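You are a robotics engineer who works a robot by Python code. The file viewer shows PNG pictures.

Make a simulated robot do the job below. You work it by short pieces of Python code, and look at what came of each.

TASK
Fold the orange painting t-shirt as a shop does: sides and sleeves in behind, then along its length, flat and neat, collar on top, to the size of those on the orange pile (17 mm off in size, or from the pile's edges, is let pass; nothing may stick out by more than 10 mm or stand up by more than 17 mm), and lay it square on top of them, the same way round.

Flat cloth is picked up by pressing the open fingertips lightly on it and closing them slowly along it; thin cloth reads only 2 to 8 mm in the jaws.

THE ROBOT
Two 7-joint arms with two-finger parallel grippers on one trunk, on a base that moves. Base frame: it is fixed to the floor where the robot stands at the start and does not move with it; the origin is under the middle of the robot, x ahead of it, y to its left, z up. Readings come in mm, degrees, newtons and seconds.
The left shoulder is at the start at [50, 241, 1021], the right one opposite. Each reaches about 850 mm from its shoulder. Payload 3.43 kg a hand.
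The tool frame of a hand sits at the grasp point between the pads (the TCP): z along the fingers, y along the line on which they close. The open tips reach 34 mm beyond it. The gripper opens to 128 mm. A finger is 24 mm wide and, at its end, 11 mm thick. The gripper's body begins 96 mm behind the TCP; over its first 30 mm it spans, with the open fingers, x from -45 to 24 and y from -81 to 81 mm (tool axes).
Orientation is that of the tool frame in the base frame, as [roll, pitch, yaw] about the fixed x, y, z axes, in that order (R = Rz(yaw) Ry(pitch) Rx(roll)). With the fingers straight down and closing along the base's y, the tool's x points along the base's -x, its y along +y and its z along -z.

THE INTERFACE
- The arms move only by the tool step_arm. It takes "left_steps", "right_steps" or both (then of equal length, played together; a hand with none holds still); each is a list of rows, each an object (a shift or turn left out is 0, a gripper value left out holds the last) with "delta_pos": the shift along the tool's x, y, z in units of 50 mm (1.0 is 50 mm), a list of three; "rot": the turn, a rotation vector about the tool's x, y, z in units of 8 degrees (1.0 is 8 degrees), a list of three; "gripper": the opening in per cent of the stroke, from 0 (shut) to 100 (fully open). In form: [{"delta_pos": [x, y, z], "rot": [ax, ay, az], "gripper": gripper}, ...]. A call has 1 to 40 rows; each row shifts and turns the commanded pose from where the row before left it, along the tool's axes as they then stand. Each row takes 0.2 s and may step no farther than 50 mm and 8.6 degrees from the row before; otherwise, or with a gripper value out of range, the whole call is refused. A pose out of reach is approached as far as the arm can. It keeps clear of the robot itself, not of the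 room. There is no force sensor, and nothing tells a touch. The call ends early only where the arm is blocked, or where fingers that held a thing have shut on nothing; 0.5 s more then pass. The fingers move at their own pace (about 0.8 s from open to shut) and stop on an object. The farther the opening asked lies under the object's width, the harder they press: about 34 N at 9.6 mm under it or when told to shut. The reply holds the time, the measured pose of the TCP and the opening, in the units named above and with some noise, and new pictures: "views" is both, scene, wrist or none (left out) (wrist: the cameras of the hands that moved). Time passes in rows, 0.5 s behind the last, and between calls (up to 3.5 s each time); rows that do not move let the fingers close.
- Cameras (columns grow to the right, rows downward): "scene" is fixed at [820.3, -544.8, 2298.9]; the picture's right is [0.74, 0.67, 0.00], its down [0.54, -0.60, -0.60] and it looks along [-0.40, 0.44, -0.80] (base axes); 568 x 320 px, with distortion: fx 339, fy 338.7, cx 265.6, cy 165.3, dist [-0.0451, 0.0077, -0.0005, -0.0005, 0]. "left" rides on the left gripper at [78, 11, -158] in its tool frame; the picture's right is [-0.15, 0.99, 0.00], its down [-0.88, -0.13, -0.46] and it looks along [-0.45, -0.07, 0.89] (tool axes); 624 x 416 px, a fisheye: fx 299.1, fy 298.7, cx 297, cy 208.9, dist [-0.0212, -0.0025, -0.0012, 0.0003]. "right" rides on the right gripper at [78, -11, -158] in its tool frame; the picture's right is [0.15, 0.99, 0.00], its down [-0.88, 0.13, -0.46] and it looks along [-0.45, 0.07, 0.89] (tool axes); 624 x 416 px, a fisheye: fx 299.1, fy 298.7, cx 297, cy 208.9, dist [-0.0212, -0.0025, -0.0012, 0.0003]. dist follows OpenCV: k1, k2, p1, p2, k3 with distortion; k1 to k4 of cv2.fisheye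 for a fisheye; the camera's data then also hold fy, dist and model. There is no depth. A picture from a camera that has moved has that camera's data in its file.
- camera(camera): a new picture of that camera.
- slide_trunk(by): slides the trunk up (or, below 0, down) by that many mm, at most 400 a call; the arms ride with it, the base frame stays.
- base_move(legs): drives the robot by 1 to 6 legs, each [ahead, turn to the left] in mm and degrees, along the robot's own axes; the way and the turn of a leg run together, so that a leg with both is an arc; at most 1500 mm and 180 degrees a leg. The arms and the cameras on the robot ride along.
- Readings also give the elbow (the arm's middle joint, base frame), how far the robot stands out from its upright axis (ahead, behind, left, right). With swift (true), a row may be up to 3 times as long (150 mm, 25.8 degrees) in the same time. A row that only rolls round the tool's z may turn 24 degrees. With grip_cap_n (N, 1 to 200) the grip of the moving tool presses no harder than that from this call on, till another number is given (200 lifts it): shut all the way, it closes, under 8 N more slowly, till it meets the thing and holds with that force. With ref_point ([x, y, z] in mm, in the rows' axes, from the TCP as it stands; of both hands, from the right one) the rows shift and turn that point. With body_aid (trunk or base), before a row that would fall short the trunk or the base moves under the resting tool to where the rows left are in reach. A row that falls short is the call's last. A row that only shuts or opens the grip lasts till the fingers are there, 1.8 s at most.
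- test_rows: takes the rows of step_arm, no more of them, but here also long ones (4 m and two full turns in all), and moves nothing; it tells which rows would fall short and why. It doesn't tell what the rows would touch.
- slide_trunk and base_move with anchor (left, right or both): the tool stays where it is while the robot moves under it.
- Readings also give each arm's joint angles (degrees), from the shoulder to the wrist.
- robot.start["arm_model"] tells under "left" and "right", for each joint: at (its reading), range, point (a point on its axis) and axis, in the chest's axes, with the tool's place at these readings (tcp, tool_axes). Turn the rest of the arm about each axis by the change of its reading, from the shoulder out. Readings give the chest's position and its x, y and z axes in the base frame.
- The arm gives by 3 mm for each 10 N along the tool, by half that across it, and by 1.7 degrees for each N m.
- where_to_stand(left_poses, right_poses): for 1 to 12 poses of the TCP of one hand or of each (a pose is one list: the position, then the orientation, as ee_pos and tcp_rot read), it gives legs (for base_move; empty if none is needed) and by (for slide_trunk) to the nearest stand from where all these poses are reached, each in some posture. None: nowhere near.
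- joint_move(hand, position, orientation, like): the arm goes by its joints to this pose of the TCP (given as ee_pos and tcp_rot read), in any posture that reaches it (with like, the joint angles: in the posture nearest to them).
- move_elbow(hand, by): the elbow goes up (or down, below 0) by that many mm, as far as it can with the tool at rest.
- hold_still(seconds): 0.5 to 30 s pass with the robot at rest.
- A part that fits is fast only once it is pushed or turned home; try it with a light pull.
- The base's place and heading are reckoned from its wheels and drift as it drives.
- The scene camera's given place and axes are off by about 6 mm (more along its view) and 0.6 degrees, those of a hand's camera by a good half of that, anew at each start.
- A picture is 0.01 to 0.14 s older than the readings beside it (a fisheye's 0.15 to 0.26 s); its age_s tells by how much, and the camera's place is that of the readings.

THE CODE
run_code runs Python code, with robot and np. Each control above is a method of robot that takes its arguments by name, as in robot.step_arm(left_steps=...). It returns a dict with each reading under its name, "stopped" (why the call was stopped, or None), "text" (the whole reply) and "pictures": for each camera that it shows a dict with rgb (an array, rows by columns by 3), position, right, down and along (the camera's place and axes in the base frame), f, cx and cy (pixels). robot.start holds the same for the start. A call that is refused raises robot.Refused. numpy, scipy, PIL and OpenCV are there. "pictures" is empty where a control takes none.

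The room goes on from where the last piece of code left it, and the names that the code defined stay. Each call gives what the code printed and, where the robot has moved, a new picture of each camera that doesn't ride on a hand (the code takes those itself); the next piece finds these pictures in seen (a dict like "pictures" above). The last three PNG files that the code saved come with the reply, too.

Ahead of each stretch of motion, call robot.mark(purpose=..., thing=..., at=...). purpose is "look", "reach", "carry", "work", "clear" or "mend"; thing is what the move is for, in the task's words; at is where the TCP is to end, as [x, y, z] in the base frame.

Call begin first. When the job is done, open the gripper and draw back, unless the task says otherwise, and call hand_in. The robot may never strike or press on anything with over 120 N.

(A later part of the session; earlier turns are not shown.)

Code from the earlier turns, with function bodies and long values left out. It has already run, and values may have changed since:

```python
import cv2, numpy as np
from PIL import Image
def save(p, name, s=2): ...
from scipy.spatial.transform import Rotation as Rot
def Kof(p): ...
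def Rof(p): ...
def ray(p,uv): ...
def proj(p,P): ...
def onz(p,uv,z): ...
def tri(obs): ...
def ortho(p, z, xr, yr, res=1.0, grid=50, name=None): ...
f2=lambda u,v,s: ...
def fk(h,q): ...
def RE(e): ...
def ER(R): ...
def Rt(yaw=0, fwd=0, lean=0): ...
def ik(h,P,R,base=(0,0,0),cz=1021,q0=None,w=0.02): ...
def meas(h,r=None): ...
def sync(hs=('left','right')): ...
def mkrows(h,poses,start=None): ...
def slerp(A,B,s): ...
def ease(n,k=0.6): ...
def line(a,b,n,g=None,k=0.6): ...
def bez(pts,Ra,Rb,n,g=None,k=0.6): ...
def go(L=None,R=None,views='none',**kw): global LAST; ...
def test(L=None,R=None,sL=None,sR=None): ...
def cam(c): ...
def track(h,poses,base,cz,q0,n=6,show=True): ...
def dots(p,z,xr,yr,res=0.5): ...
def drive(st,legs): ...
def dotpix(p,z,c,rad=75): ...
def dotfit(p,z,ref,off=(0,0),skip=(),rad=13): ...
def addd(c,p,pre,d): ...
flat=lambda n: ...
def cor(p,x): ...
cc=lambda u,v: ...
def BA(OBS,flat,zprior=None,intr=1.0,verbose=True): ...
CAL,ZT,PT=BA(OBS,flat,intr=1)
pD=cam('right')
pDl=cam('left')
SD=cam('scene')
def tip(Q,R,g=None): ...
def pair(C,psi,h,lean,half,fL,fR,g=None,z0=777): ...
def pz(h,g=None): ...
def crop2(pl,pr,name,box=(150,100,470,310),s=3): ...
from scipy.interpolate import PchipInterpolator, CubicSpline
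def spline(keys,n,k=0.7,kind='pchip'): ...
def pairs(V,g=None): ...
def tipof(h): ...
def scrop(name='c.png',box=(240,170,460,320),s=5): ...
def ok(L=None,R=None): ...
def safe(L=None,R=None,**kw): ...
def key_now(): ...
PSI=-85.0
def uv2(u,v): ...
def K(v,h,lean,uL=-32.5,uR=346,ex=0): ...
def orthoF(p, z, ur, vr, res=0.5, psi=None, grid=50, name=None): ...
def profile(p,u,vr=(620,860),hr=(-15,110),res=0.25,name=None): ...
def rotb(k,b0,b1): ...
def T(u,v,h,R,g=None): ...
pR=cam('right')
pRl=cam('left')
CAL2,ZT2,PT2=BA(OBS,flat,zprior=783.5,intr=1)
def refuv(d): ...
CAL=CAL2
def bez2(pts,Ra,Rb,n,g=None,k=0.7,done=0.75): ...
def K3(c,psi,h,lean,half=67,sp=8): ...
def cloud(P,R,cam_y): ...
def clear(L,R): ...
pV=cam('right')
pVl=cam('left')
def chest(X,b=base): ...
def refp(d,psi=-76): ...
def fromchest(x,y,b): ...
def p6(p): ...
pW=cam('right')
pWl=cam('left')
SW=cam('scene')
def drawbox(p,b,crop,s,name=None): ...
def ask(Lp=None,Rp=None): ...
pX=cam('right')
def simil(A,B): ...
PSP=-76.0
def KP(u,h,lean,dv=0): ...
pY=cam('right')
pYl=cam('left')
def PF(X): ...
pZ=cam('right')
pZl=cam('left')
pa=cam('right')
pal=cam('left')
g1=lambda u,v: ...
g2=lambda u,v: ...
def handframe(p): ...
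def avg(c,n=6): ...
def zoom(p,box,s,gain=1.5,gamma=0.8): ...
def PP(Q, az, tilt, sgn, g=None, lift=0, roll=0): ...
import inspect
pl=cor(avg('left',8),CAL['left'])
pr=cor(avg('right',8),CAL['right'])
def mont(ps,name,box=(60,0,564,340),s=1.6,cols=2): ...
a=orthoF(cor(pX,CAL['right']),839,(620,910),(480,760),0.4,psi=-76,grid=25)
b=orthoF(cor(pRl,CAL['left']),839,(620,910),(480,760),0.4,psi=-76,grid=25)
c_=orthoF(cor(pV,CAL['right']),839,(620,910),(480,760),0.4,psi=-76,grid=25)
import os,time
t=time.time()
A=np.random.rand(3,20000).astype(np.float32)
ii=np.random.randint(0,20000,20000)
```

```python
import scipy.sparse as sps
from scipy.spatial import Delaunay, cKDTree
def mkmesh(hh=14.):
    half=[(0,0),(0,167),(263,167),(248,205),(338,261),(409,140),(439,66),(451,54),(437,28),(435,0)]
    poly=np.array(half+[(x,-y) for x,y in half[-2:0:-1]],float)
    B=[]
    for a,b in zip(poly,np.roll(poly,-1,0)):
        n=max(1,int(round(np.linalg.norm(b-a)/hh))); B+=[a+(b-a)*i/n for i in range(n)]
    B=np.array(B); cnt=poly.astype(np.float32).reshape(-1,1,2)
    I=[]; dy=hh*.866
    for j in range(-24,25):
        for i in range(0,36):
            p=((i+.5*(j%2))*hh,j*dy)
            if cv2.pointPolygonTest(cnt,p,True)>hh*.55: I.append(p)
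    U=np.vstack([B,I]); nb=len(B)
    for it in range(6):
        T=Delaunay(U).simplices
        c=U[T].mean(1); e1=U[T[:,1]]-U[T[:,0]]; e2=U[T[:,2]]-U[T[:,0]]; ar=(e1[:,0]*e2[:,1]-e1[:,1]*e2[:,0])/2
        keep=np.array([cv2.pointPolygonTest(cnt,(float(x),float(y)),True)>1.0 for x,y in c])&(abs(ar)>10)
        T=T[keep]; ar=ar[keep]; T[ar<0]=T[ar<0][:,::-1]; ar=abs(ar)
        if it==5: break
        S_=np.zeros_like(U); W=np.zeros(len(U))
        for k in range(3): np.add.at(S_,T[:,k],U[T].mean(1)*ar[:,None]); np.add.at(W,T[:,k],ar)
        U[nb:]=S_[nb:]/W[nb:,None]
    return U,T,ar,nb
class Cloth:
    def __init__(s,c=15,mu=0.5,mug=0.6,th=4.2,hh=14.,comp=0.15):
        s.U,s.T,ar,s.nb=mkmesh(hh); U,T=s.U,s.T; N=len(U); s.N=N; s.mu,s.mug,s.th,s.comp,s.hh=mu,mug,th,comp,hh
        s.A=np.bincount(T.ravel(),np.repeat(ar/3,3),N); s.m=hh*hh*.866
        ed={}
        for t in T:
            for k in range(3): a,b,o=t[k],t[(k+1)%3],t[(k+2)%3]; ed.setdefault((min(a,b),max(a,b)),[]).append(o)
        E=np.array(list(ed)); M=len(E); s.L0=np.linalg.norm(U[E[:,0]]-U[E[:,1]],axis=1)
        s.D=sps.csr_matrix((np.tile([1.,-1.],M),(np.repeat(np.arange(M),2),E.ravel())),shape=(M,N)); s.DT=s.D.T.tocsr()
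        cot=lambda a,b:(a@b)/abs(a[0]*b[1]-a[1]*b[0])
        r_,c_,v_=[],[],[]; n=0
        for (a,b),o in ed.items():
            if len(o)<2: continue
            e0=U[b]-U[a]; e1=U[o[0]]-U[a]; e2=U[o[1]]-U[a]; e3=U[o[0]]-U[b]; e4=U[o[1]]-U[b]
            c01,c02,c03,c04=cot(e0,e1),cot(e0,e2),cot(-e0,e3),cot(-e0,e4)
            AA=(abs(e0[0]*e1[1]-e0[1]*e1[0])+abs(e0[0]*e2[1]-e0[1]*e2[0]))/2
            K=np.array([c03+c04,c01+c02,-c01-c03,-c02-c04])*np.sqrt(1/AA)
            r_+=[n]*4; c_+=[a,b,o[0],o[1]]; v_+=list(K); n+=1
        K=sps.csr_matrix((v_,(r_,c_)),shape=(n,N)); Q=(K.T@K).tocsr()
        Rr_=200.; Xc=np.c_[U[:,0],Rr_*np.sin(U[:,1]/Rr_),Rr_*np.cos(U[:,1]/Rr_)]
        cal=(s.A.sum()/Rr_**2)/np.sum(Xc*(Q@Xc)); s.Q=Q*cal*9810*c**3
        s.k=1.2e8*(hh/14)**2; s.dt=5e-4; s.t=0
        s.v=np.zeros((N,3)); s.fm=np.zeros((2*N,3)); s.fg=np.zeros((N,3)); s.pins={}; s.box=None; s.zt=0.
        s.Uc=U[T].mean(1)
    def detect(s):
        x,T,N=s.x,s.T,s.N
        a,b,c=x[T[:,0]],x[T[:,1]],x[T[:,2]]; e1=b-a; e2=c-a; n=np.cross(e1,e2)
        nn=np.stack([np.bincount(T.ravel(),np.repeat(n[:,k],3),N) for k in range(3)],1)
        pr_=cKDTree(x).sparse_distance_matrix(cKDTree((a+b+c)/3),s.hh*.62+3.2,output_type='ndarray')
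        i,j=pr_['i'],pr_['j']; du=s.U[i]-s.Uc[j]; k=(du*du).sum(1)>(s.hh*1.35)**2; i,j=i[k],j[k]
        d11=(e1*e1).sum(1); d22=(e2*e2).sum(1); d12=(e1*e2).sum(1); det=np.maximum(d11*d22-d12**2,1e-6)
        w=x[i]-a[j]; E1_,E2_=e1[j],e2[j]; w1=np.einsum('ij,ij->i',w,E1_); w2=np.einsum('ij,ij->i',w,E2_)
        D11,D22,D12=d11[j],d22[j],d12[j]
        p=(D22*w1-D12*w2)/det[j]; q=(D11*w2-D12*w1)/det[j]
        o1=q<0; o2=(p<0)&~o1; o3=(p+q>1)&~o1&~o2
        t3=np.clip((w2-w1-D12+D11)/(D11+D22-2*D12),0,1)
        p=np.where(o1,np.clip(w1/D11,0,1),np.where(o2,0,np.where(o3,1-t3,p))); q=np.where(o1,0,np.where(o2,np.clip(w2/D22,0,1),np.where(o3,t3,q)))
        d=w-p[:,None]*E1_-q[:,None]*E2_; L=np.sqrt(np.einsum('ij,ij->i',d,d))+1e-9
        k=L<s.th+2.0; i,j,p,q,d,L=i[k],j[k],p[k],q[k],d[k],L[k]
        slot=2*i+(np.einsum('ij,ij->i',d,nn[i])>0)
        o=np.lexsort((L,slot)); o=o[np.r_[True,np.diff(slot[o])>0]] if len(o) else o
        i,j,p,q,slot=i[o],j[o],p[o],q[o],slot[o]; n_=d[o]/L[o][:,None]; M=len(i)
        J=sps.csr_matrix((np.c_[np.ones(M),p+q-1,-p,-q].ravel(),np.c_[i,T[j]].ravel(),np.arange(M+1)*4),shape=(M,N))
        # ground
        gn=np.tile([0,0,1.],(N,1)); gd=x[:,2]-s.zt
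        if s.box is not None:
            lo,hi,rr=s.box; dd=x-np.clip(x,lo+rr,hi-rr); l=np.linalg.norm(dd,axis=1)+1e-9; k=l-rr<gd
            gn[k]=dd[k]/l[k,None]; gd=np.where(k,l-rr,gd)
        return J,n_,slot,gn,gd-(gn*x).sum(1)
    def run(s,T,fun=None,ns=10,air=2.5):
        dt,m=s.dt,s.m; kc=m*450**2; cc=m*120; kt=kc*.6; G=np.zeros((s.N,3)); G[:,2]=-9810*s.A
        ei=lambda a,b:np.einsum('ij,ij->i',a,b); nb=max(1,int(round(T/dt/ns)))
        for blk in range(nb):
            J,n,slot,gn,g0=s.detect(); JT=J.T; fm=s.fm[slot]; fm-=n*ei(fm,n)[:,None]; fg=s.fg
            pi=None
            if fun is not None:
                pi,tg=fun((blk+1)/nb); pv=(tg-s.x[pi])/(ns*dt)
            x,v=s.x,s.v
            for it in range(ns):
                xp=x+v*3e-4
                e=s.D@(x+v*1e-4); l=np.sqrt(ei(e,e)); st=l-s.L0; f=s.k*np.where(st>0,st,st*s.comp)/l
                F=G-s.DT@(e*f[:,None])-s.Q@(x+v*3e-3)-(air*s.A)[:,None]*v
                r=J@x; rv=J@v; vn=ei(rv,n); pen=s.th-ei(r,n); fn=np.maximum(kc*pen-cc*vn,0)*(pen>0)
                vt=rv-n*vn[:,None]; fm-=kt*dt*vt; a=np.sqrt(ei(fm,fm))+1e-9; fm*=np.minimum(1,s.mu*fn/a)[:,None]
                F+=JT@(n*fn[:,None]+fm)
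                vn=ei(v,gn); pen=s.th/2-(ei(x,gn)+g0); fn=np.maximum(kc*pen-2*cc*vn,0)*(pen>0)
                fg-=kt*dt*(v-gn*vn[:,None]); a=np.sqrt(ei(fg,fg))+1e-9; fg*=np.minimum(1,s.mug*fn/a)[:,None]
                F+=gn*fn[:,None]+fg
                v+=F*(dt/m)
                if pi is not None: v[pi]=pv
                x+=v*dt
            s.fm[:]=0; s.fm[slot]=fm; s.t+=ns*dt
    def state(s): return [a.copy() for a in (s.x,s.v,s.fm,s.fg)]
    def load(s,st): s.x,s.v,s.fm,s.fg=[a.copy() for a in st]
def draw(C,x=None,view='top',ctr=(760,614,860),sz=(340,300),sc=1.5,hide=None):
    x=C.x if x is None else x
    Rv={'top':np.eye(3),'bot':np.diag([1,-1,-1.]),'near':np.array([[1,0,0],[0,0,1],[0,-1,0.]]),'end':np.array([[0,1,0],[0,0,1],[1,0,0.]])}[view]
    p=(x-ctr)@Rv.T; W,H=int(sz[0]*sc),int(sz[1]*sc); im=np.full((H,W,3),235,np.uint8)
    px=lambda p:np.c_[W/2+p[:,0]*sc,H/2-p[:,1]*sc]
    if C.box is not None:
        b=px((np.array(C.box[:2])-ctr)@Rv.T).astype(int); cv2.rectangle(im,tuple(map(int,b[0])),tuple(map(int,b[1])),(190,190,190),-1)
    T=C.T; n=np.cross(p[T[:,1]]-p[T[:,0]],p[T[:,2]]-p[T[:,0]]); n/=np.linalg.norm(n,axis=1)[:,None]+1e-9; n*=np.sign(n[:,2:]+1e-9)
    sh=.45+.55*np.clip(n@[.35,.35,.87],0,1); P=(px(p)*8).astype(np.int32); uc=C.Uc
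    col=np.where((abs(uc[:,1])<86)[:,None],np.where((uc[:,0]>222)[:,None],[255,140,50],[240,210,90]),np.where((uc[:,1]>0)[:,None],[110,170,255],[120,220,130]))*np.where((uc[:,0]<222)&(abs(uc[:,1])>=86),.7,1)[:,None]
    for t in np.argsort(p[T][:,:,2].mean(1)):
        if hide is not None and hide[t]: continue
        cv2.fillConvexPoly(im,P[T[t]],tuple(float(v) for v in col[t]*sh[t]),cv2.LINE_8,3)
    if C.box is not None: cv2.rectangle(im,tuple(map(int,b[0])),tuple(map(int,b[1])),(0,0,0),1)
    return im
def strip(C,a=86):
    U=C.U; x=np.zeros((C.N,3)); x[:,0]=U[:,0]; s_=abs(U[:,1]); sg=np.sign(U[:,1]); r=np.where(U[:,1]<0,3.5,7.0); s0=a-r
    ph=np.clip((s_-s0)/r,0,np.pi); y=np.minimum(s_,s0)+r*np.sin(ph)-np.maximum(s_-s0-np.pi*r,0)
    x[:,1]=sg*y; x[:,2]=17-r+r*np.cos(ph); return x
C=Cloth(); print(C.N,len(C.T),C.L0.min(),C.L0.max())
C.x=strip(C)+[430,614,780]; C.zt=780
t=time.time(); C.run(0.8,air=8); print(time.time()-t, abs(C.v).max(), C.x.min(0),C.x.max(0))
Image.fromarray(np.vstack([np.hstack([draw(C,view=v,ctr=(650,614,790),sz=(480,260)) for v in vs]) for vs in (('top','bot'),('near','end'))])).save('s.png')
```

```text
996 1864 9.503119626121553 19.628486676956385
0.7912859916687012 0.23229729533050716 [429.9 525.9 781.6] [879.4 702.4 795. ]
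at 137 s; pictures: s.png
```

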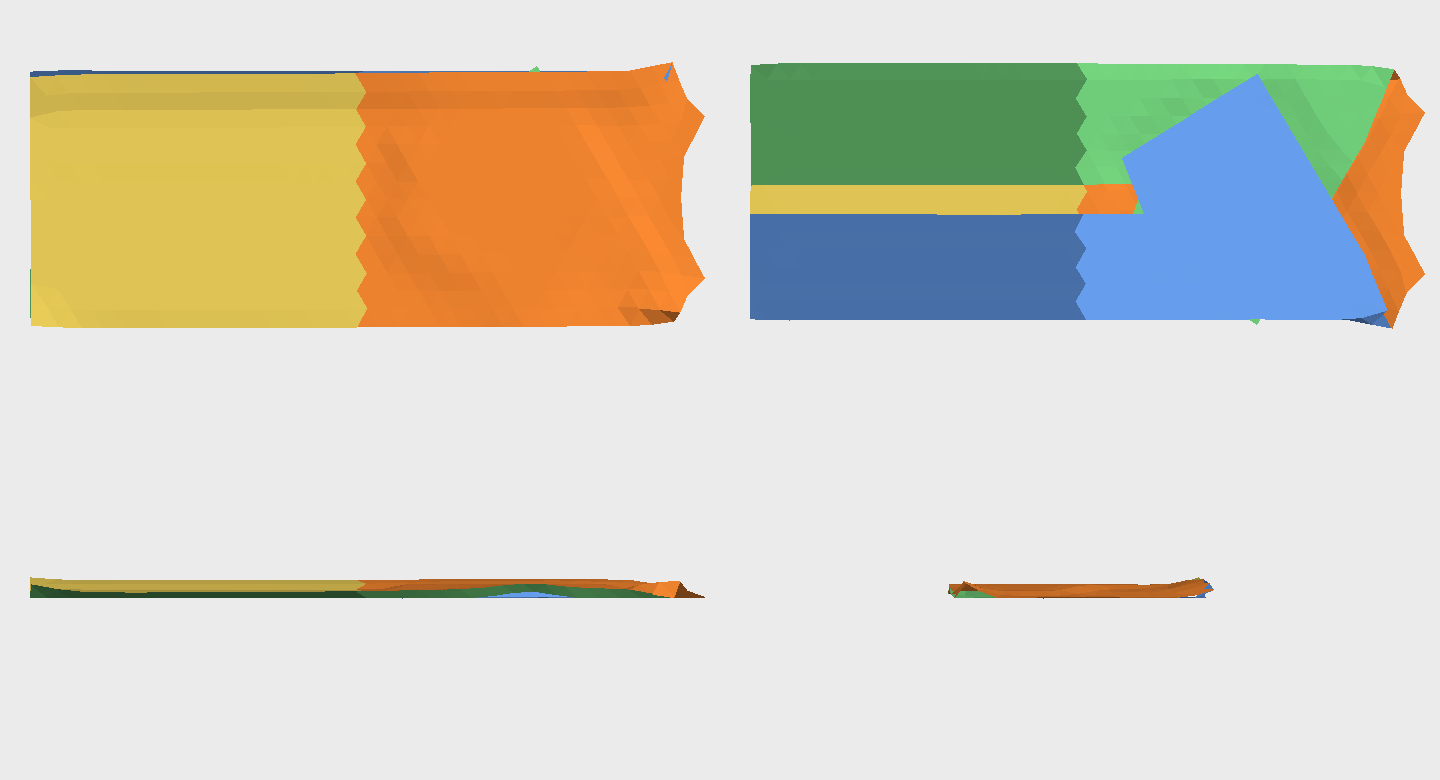

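```python
def cr(a,b): return np.stack([a[:,1]*b[:,2]-a[:,2]*b[:,1],a[:,2]*b[:,0]-a[:,0]*b[:,2],a[:,0]*b[:,1]-a[:,1]*b[:,0]],1)
ei=lambda a,b:np.einsum('ij,ij->i',a,b)
class Cloth2(Cloth):
    def __init__(s,c=15,**kw):
        Cloth.__init__(s,c=c,**kw); U,T=s.U,s.T; ed={}
        for t in T:
            for k in range(3): ed[(t[k],t[(k+1)%3])]=t[(k+2)%3]
        s.H=np.array([(o,ed[(b,a)],a,b) for (a,b),o in ed.items() if a<b and (b,a) in ed]); H=s.H
        X=np.c_[U,np.zeros(s.N)]; e=X[H[:,3]]-X[H[:,2]]; l=np.linalg.norm(e,axis=1)
        h1=np.linalg.norm(cr(e,X[H[:,0]]-X[H[:,2]]),axis=1)/l; h2=np.linalg.norm(cr(e,X[H[:,1]]-X[H[:,2]]),axis=1)/l
        s.h1,s.h2=h1,h2; s.kb=l/(h1+h2); s.th0=np.zeros(len(H)); Rr_=200.
        s.x=np.c_[U[:,0],Rr_*np.sin(U[:,1]/Rr_),Rr_*np.cos(U[:,1]/Rr_)]; th,_=s.hinge()
        s.kb*=9810*c**3*(s.A.sum()/Rr_**2)/np.sum(s.kb*th**2); s.th0[:]=0
    def hinge(s):
        H=s.H; x1,x2,x3,x4=[s.x[H[:,k]] for k in range(4)]; E=x4-x3; l=np.sqrt(ei(E,E)); e=E/l[:,None]
        N1=cr(x1-x3,x1-x4); N2=cr(x2-x4,x2-x3); a1=np.sqrt(ei(N1,N1))+1e-9; a2=np.sqrt(ei(N2,N2))+1e-9; n1=N1/a1[:,None]; n2=N2/a2[:,None]
        th=np.arctan2(ei(cr(n2,n1),e),ei(n1,n2)); th+=2*np.pi*np.round((s.th0-th)/(2*np.pi)); th=np.clip(th,-4,4); s.th0=th
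        u1=n1/np.maximum(a1/l,.6*s.h1)[:,None]; u2=n2/np.maximum(a2/l,.6*s.h2)[:,None]
        u3=u1*(ei(x1-x4,e)/l)[:,None]+u2*(ei(x2-x4,e)/l)[:,None]; u4=-u1-u2-u3; M=len(H)
        G=sps.csr_matrix((np.hstack([u1,u2,u3,u4]).ravel(),(H[:,:,None]*3+np.arange(3)).ravel(),np.arange(M+1)*12),shape=(M,3*s.N))
        return th,G
    def run(s,T,fun=None,ns=8,air=2.5):
        dt,m=s.dt,s.m; kc=m*450**2; cc=m*120; kt=kc*.6; G=np.zeros((s.N,3)); G[:,2]=-9810*s.A; nb=max(1,int(round(T/dt/ns)))
        for blk in range(nb):
            J,n,slot,gn,g0=s.detect(); JT=J.T; fm=s.fm[slot]; fm-=n*ei(fm,n)[:,None]; fg=s.fg
            th,Gb=s.hinge(); GbT=Gb.T; tb=th-Gb@s.x.ravel()
            pi=None
            if fun is not None:
                pi,tg=fun((blk+1)/nb); pv=(tg-s.x[pi])/(ns*dt)
            x,v=s.x,s.v
            for it in range(ns):
                e=s.D@(x+v*1.5e-4); l=np.sqrt(ei(e,e)); st=l-s.L0; f=s.k*np.where(st>0,st,st*s.comp)/l
                F=G-s.DT@(e*f[:,None])-(GbT@(s.kb*(tb+Gb@(x+v*2.5e-3).ravel()))).reshape(-1,3)-(air*s.A)[:,None]*v
                r=J@x; rv=J@v; vn=ei(rv,n); pen=s.th-ei(r,n); fn=np.maximum(kc*pen-cc*vn,0)*(pen>0)
                vt=rv-n*vn[:,None]; fm-=kt*dt*vt; a=np.sqrt(ei(fm,fm))+1e-9; fm*=np.minimum(1,s.mu*fn/a)[:,None]
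                F+=JT@(n*fn[:,None]+fm)
                vn=ei(v,gn); pen=s.th/2-(ei(x,gn)+g0); fn=np.maximum(kc*pen-2*cc*vn,0)*(pen>0)
                fg-=kt*dt*(v-gn*vn[:,None]); a=np.sqrt(ei(fg,fg))+1e-9; fg*=np.minimum(1,s.mug*fn/a)[:,None]
                F+=gn*fn[:,None]+fg
                v+=F*(dt/m)
                if pi is not None: v[pi]=pv
                x+=v*dt
            s.fm[:]=0; s.fm[slot]=fm; s.t+=ns*dt
    def state(s): return [a.copy() for a in (s.x,s.v,s.fm,s.fg,s.th0)]
    def load(s,st): s.x,s.v,s.fm,s.fg,s.th0=[a.copy() for a in st]
def strip(C,a=86,r1=5,r2=8.5):
    U=C.U; x=np.zeros((C.N,3)); x[:,0]=U[:,0]; s_=abs(U[:,1]); sg=np.sign(U[:,1]); r=np.where(U[:,1]<0,r1,r2); s0=a-r
    ph=np.clip((s_-s0)/r,0,np.pi); y=np.minimum(s_,s0)+r*np.sin(ph)-np.maximum(s_-s0-np.pi*r,0)
    x[:,1]=sg*y; x[:,2]=2*r2+3-r+r*np.cos(ph); return x
C=Cloth2(c=15,comp=.4)
# sign check of the hinge gradient
C.x=np.c_[C.U,np.random.rand(C.N)]; th,G=C.hinge(); d=np.random.randn(C.N,3)*1e-4; C.x=C.x+d; th2,_=C.hinge(); print(np.polyfit(G@d.ravel(),th2-th,1))
```

```text
[1. 0.]
at 137 s; pictures: none, as the robot has not moved
```

```python
BOX=(np.array([653,526,700.]),np.array([862,701,839.]),8)
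sm=lambda s:(1-np.cos(np.pi*np.clip(s,0,1)))/2
def move(C,pi,keys,T,**kw):
    x0=C.x[pi].copy(); K=np.array([np.zeros(3)]+keys,float); d=np.r_[0,np.cumsum(np.linalg.norm(np.diff(K,axis=0),axis=1)+1e-3)]; f=PchipInterpolator(d/d[-1],K)
    C.run(T,lambda s:(pi,x0+f(sm(s))),**kw)
def replay(C,show=True):
    ims=[]; C.box=None; C.zt=780; C.x=strip(C,84)+[760,614,780]; C.v[:]=0; C.th0[:]=0; C.fm[:]=0; C.fg[:]=0
    C.run(0.7,air=10); C.s_strip=C.state(); z1=C.x[:,2].max()-780; w1=np.ptp(C.x[C.U[:,0]<400,1])
    d=C.U[:,0]-224; pi=np.where((abs(d)<8)&(abs(abs(C.x[:,1]-614)-67)<13))[0]
    move(C,pi,[[0,0,250]],2.0); move(C,pi,[[0,0,0]],1.0,air=5)
    ims+=[draw(C,view='bot',ctr=(984,614,900),sz=(200,300)),draw(C,view='near',ctr=(984,614,920),sz=(200,300))]
    print('strip h',z1,'w',w1,'hang w',np.ptp(C.x[d>0,1]),np.ptp(C.x[d<0,1]))
    C.box=BOX; c0=C.x[pi].mean(0)
    move(C,pi,[np.array(k)-c0 for k in ([960,614,960],[900,614,915],[780,614,885],[660,614,866])],3.5)
    C.run(1.0,air=5); C.s_lay=C.state()
    ims+=[draw(C),draw(C,view='bot',hide=C.Uc[:,0]<222),draw(C,view='end',sz=(260,300))]
    report(C); return np.hstack(ims)
def report(C):
    x=C.x; U=C.U; co=U[:,0]>230; he=U[:,0]<215; body=co&(abs(U[:,1])<70)
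    print('collar half v',x[co,1].min().round(),x[co,1].max().round(),'hem v',x[he,1].min().round(),x[he,1].max().round(),'u',x[:,0].min().round(),x[:,0].max().round(),'ztop med',np.median(x[body,2]).round()+2,'max',x[:,2].max().round()+2,'at',x[x[:,2].argmax()].round())
t=time.time(); CS={}; out=[]
for c_,mu in ((15,.5),(20,.5),(15,.9)):
    C=Cloth2(c=c_,mu=mu,mug=mu+.1,comp=.4); CS[(c_,mu)]=C; out.append(replay(C)); print(time.time()-t)
Image.fromarray(np.vstack(out)).save('s.png')
```

```text
strip h 17.413767446641486 w 170.38012140952947 hang w 224.83897373799812 216.70961963263017
collar half v 497.0 737.0 hem v 478.0 720.0 u 651.0 876.0 ztop med 855.0 max 880.0 at [676. 533. 878.]
9.651729822158813
strip h 22.259604505500533 w 169.38323754642136 hang w 250.81670109708142 235.46246380280417
collar half v 493.0 743.0 hem v 475.0 749.0 u 653.0 875.0 ztop med 852.0 max 876.0 at [673. 698. 874.]
19.46618390083313
strip h 17.41149197029165 w 170.28241211451746 hang w 204.55615958141436 208.77735841357514
collar half v 524.0 745.0 hem v 447.0 725.0 u 721.0 924.0 ztop med 855.0 max 890.0 at [759. 703. 888.]
29.914146900177002
at 137 s; pictures: none, as the robot has not moved
```

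```python
Image.fromarray(np.vstack(out)).save('sim1.png')
```

```text
at 137 s; pictures: none, as the robot has not moved
```

View /tmp/sim1.png

```text
The path /tmp/sim1.png does not exist. Please provide a valid path.
```

```python
A_=np.vstack(out); print(A_.shape,A_.dtype,os.getcwd())
Image.fromarray(A_).resize((A_.shape[1]*4//5,A_.shape[0]*4//5),Image.LANCZOS).save('s.png')
```

```text
(1350, 2010, 3) uint8 /workdir/runs/start0
at 137 s; pictures: s.png
```

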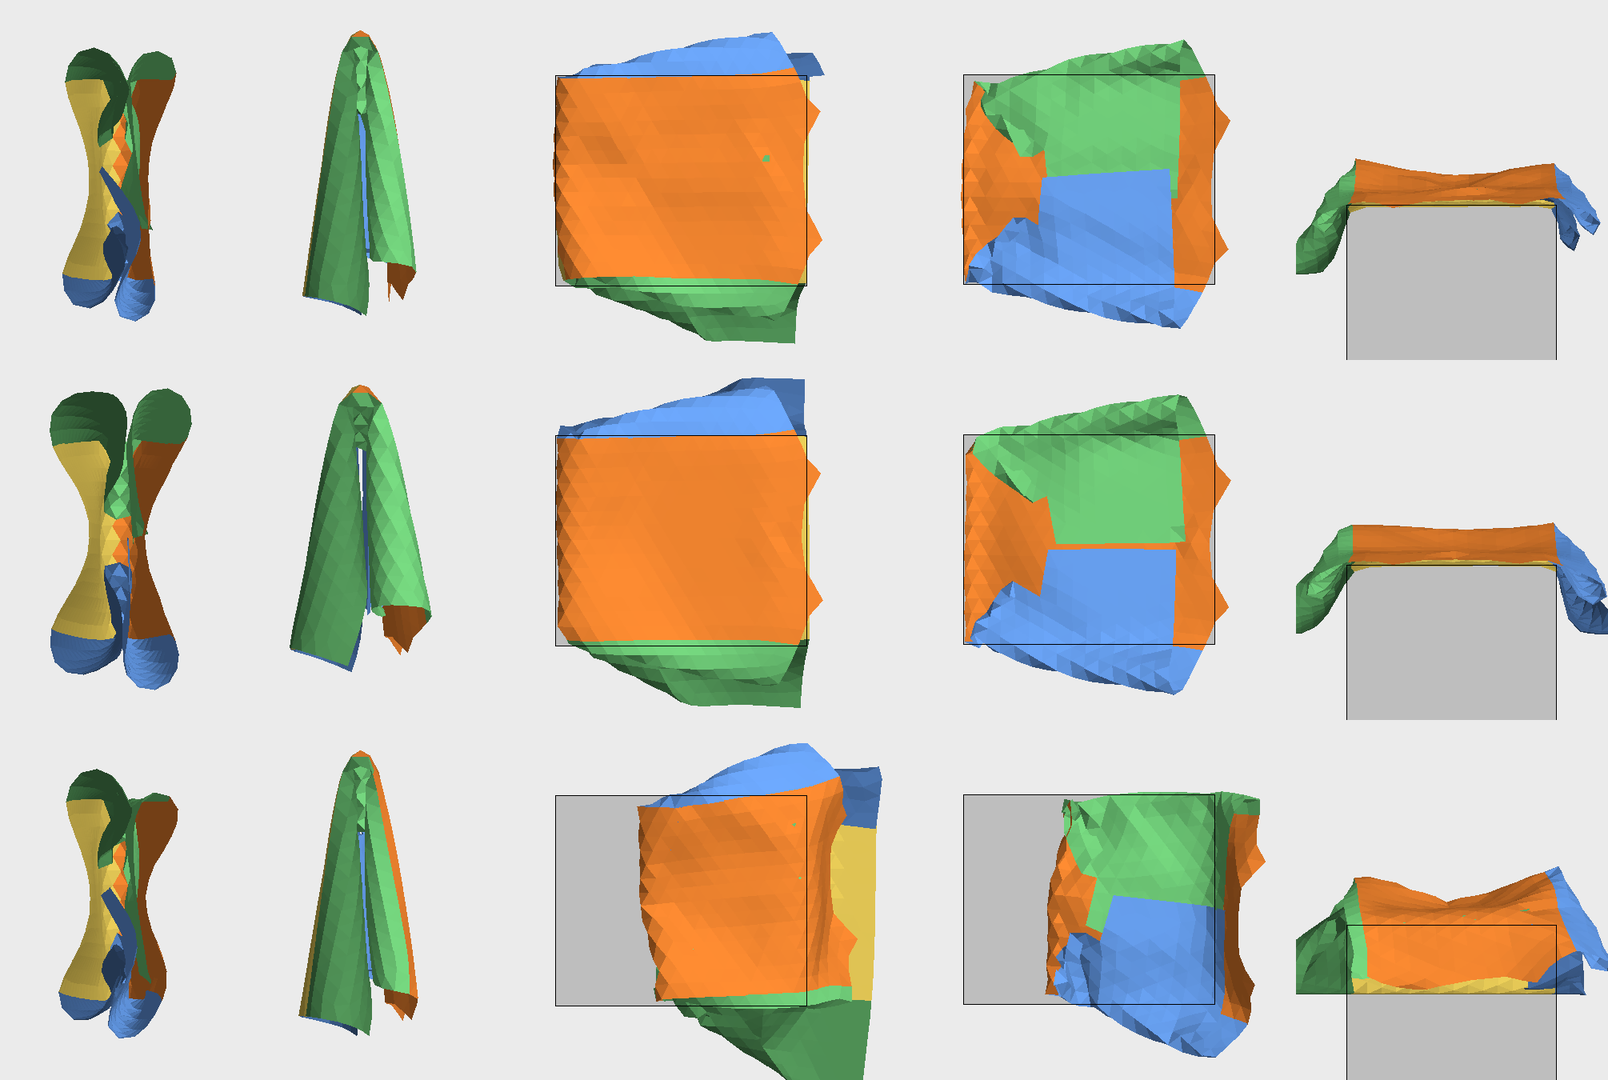

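```python
def replay(C,show=True):
    ims=[]; C.box=None; C.zt=780; C.x=strip(C,85)+[760,614,780]; C.v[:]=0; C.th0[:]=0; C.fm[:]=0; C.fg[:]=0
    C.run(0.7,air=10); C.s_strip=C.state(); z1=C.x[:,2].max()-780; w1=np.ptp(C.x[C.U[:,0]<400,1])
    d=C.U[:,0]-224; pi=np.where((abs(d)<8)&(abs(abs(C.x[:,1]-614)-67)<13))[0]
    move(C,pi,[[0,0,250]],2.0); move(C,pi,[[0,0,0]],1.0,air=5)
    ims+=[draw(C,view='bot',ctr=(984,614,900),sz=(150,300),sc=1.2),draw(C,view='near',ctr=(984,614,920),sz=(150,300),sc=1.2)]
    print('strip h',z1,'w',w1,'hang w',np.ptp(C.x[d>0,1]),np.ptp(C.x[d<0,1]))
    C.box=BOX; c0=C.x[pi].mean(0)
    move(C,pi,[np.array(k)-c0 for k in ([1010,614,1000],[960,614,930],[880,614,905],[760,614,880],[662,614,862])],4)
    move(C,pi,[[0,0,0]],.3); C.run(1.0,air=5); C.s_lay=C.state()
    ims+=[draw(C,sc=1.2),draw(C,view='bot',hide=C.Uc[:,0]<222,sc=1.2),draw(C,view='end',sz=(280,300),sc=1.2)]
    report(C); return np.hstack(ims)
t=time.time(); out=[]
for c_,mu in ((11,.4),(11,.8),(13,.6),(9,.5)):
    C=Cloth2(c=c_,mu=mu,mug=.6,comp=.3,th=4.5); CS[(c_,mu)]=C; out.append(replay(C)); print(time.time()-t)
Image.fromarray(np.vstack(out)).save('s.png')
```

```text
strip h 15.837225868312771 w 171.78947115873518 hang w 219.1957530302023 207.34387681160229
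collar half v 509.0 733.0 hem v 511.0 718.0 u 651.0 878.0 ztop med 859.0 max 873.0 at [675. 536. 871.]
13.556233882904053
strip h 15.87912650401438 w 171.45709465694642 hang w 202.70865560610127 200.94046746450783
collar half v 521.0 732.0 hem v 509.0 716.0 u 658.0 879.0 ztop med 857.0 max 877.0 at [694. 702. 875.]
26.600545406341553
strip h 15.885780859287024 w 171.20434658852093 hang w 202.07718432889953 206.06377457057312
collar half v 516.0 734.0 hem v 505.0 720.0 u 654.0 879.0 ztop med 856.0 max 874.0 at [674. 700. 872.]
40.03588843345642
strip h 15.671343250747213 w 171.91052961104936 hang w 195.26969400659038 204.42321532723838
collar half v 521.0 730.0 hem v 510.0 719.0 u 660.0 881.0 ztop med 857.0 max 878.0 at [681. 543. 876.]
53.153820514678955
at 137 s; pictures: s.png
```

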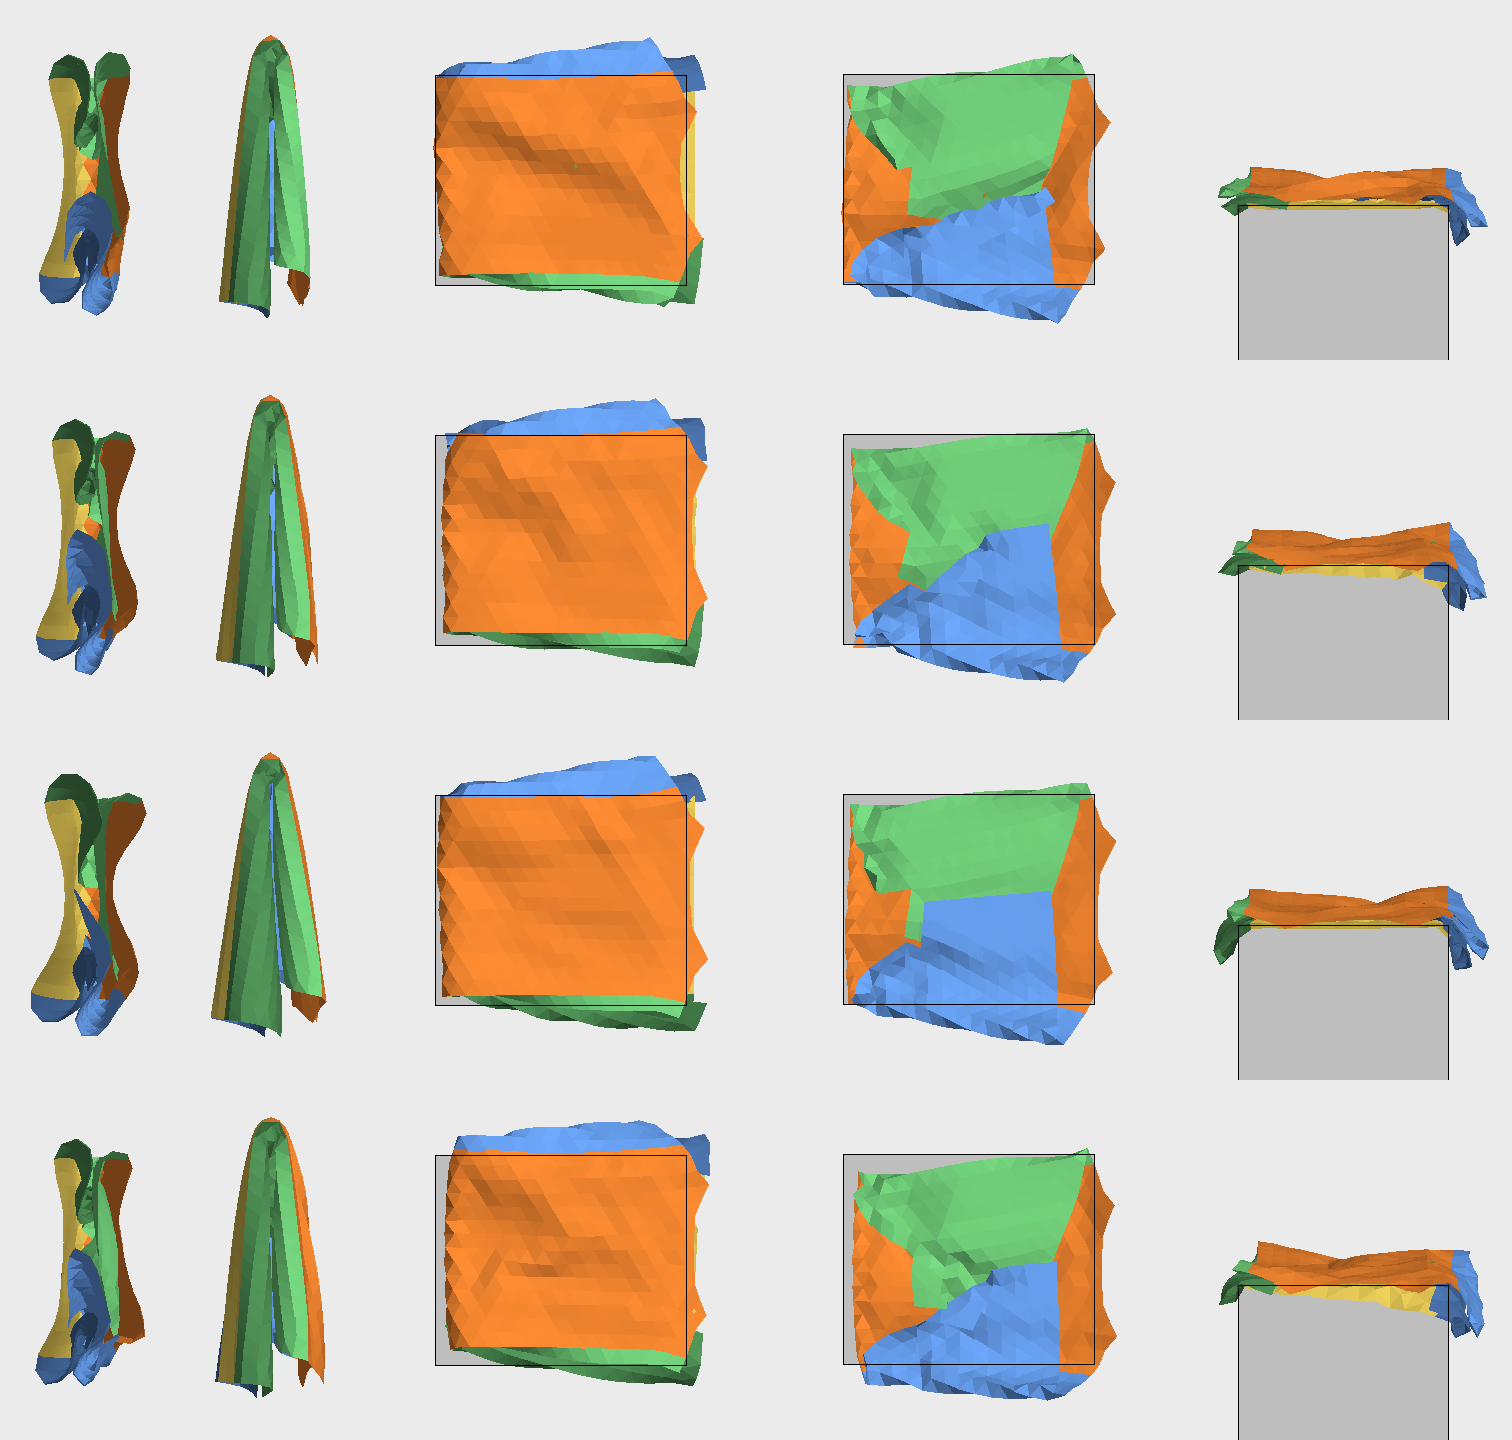

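```python
def grip(C,side,ug,depth=26,sel=None,w=13):
    x=C.x; sel=(C.U[:,0]>260) if sel is None else sel
    k=sel&(abs(x[:,0]-ug)<w)&(side*C.U[:,1]>0); va=(side*x[k,1]).max()
    # by material distance from the apex
    ia=np.where(k)[0][(side*x[k,1]).argmax()]
    k&=np.linalg.norm(x[:,1:]-x[ia,1:],axis=1)<depth
    return np.where(k)[0],x[ia].copy()
def ratchet(C,ang,dn,df,over=0,T=1.5,rot=0.4,uN=835,uF=822,both=False):
    sel=np.ones(C.N,bool) if both else None
    (iN,aN),(iF,aF)=grip(C,-1,uN,sel=sel),grip(C,1,uF,sel=sel); pi=np.r_[iN,iF]; G=[]
    for i,a,sg in ((iN,aN,-1),(iF,aF,1)):
        c=C.x[i].mean(0); d=(c-a); d[0]=0; al=np.arctan2(d[2],abs(d[1]))
        G.append((i,c,C.x[i]-c,al*sg))
    def pose(th,sN,sF,b):
        o=[]
        for (i,c,loc,al),sh,sg in zip(G,(sN,sF),(1,-1)):
            r=c[0]-668; r2=r-8*np.sin(th); z0=c[2]+(858-c[2])*b
            p=np.array([668+r2*np.cos(th),c[1]+sg*sh,z0+r2*np.sin(th)])
            o.append(p+loc@(Rot.from_euler('y',-th*rot).as_matrix()@Rot.from_euler('x',al*b).as_matrix()).T)
        return pi,np.vstack(o)
    A=np.radians(ang); ims=[]
    C.run(.4,lambda s:pose(0,0,0,sm(s)))
    C.run(T,lambda s:pose(A*sm(s),(dn+over)*sm(2*s-1),(df+over)*sm(2*s-1),1)); C.run(.4,lambda s:pose(A,dn+over,df+over,1))
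    ims.append(draw(C,view='end',sz=(280,300),sc=1.2,ctr=(760,614,900)))
    C.run(T,lambda s:pose(A*sm(1-s),dn+over*sm(1-s),df+over*sm(1-s),1)); C.run(.3,lambda s:pose(0,dn,df,1))
    ims.append(draw(C,view='end',sz=(280,300),sc=1.2))
    C.run(1.2,air=5); report(C)
    return np.hstack(ims+[draw(C,sc=1.2),draw(C,view='bot',hide=C.Uc[:,0]<222,sc=1.2),draw(C,view='end',sz=(280,300),sc=1.2)])
out=[]
for key in ((13,.6),(11,.4)):
    C=CS[key]
    for ang in (5,85):
        C.load(C.s_lay); out.append(ratchet(C,ang,36,50 if key==(13,.6) else 46))
Image.fromarray(np.vstack(out)).save('s.png')
```

```text
collar half v 515.0 733.0 hem v 501.0 722.0 u 655.0 880.0 ztop med 856.0 max 873.0 at [678. 701. 871.]
collar half v 497.0 733.0 hem v 502.0 750.0 u 663.0 887.0 ztop med 852.0 max 878.0 at [671. 537. 876.]
collar half v 509.0 733.0 hem v 509.0 724.0 u 652.0 878.0 ztop med 858.0 max 871.0 at [688. 536. 869.]
collar half v 501.0 729.0 hem v 489.0 750.0 u 653.0 869.0 ztop med 852.0 max 882.0 at [764. 688. 880.]
at 137 s; pictures: s.png
```

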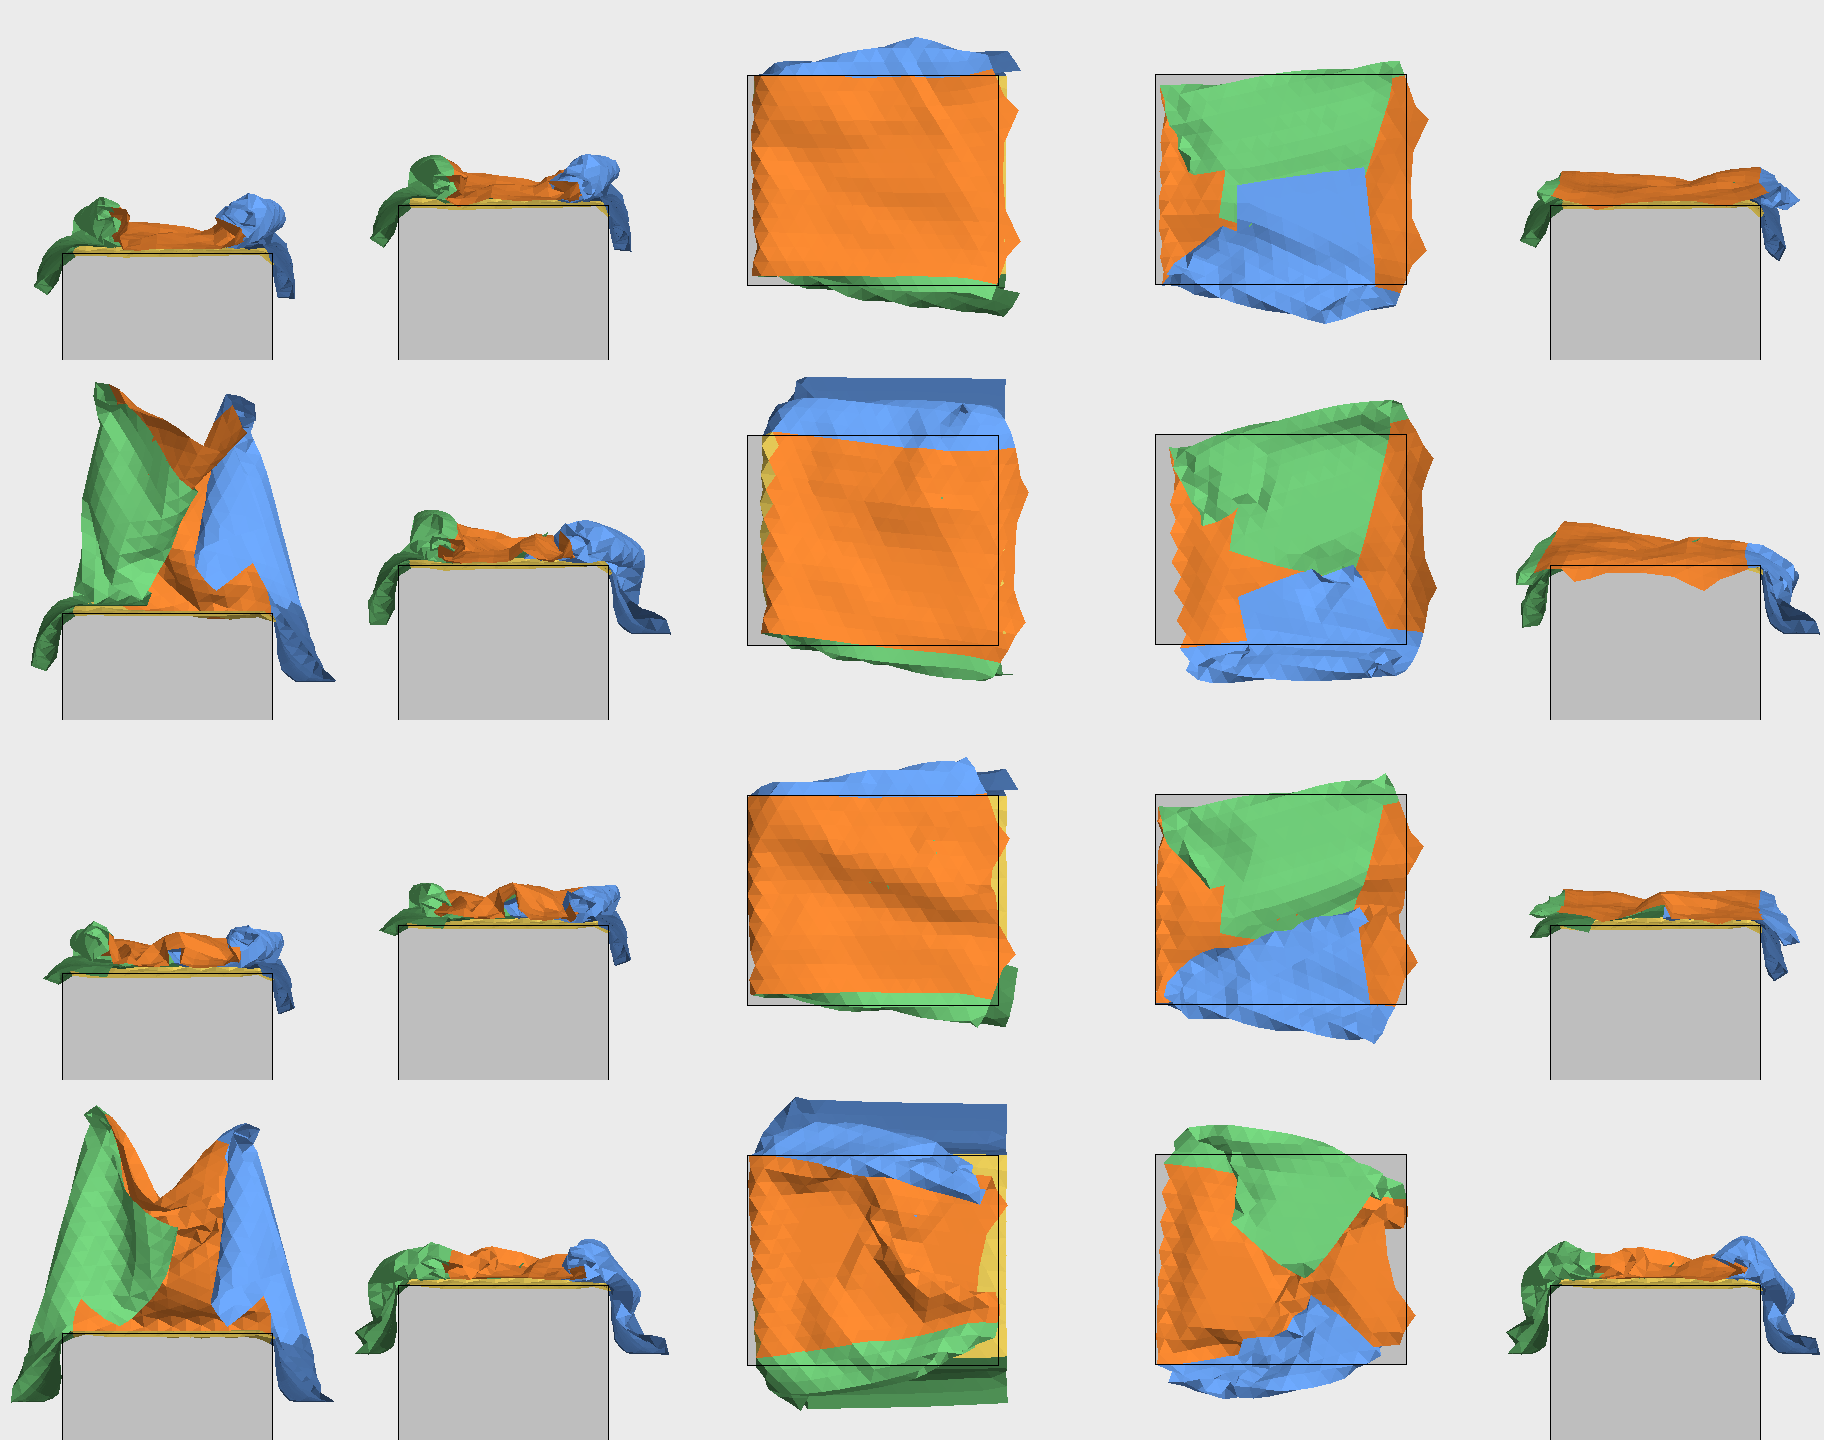

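```python
def near(C,pts,r=13):
    return [np.where(np.linalg.norm(C.U-np.array(p),axis=1)<r)[0] for p in pts]
def path(C,groups,keys,T,rots=None,**kw):
    # keys: list per group of centre waypoints; rots: rotation vectors (deg) at those waypoints
    pi=np.concatenate(groups); fs=[]; c0=[C.x[g].mean(0) for g in groups]; loc=[C.x[g]-c for g,c in zip(groups,c0)]
    Ks=[np.array([c]+list(k),float) for c,k in zip(c0,keys)]
    d=np.r_[0,np.cumsum(np.max([np.linalg.norm(np.diff(K,axis=0),axis=1) for K in Ks],0)+1e-2)]; d/=d[-1]
    fs=[PchipInterpolator(d,K) for K in Ks]
    fr=None if rots is None else PchipInterpolator(d,np.radians([[0,0,0]]+list(rots)))
    def fun(s):
        s=.4*s+.6*sm(s); Rm=np.eye(3) if fr is None else Rot.from_rotvec(fr(s)).as_matrix()
        return pi,np.vstack([f(s)+l@Rm.T for f,l in zip(fs,loc)])
    C.run(T,fun,**kw)
def hold(C,groups,T,**kw):
    pi=np.concatenate(groups); x0=C.x[pi].copy(); C.run(T,lambda s:(pi,x0),**kw)
out=[]
for key in ((13,.6),(11,.4)):
    C=CS[key]; row=[]
    for mode in ('fold','neck'):
        C.load(C.s_lay); C.box=BOX
        g=[grip(C,-1,835)[0],grip(C,1,822)[0]] if mode=='fold' else near(C,[(430,-72),(430,72)],14)
        c=[C.x[i].mean(0) for i in g]; hw=(c[1][1]-c[0][1])/2
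        W=[(790,614,970),(660,614,1015),(480,630,930),(300,700,850),(150,740,792)]
        path(C,g,[[(u,v+s*hw,z) for u,v,z in W] for s in (-1,1)],4.5,rots=[(0,-a,0) for a in (40,90,130,160,170)])
        C.run(.8,air=5); setattr(C,'s_'+mode,C.state())
        row.append(draw(C,ctr=(420,700,800),sz=(640,560),sc=1.1))
    out.append(np.hstack(row))
Image.fromarray(np.vstack(out)).save('s.png')
```

```text
at 137 s; pictures: s.png
```

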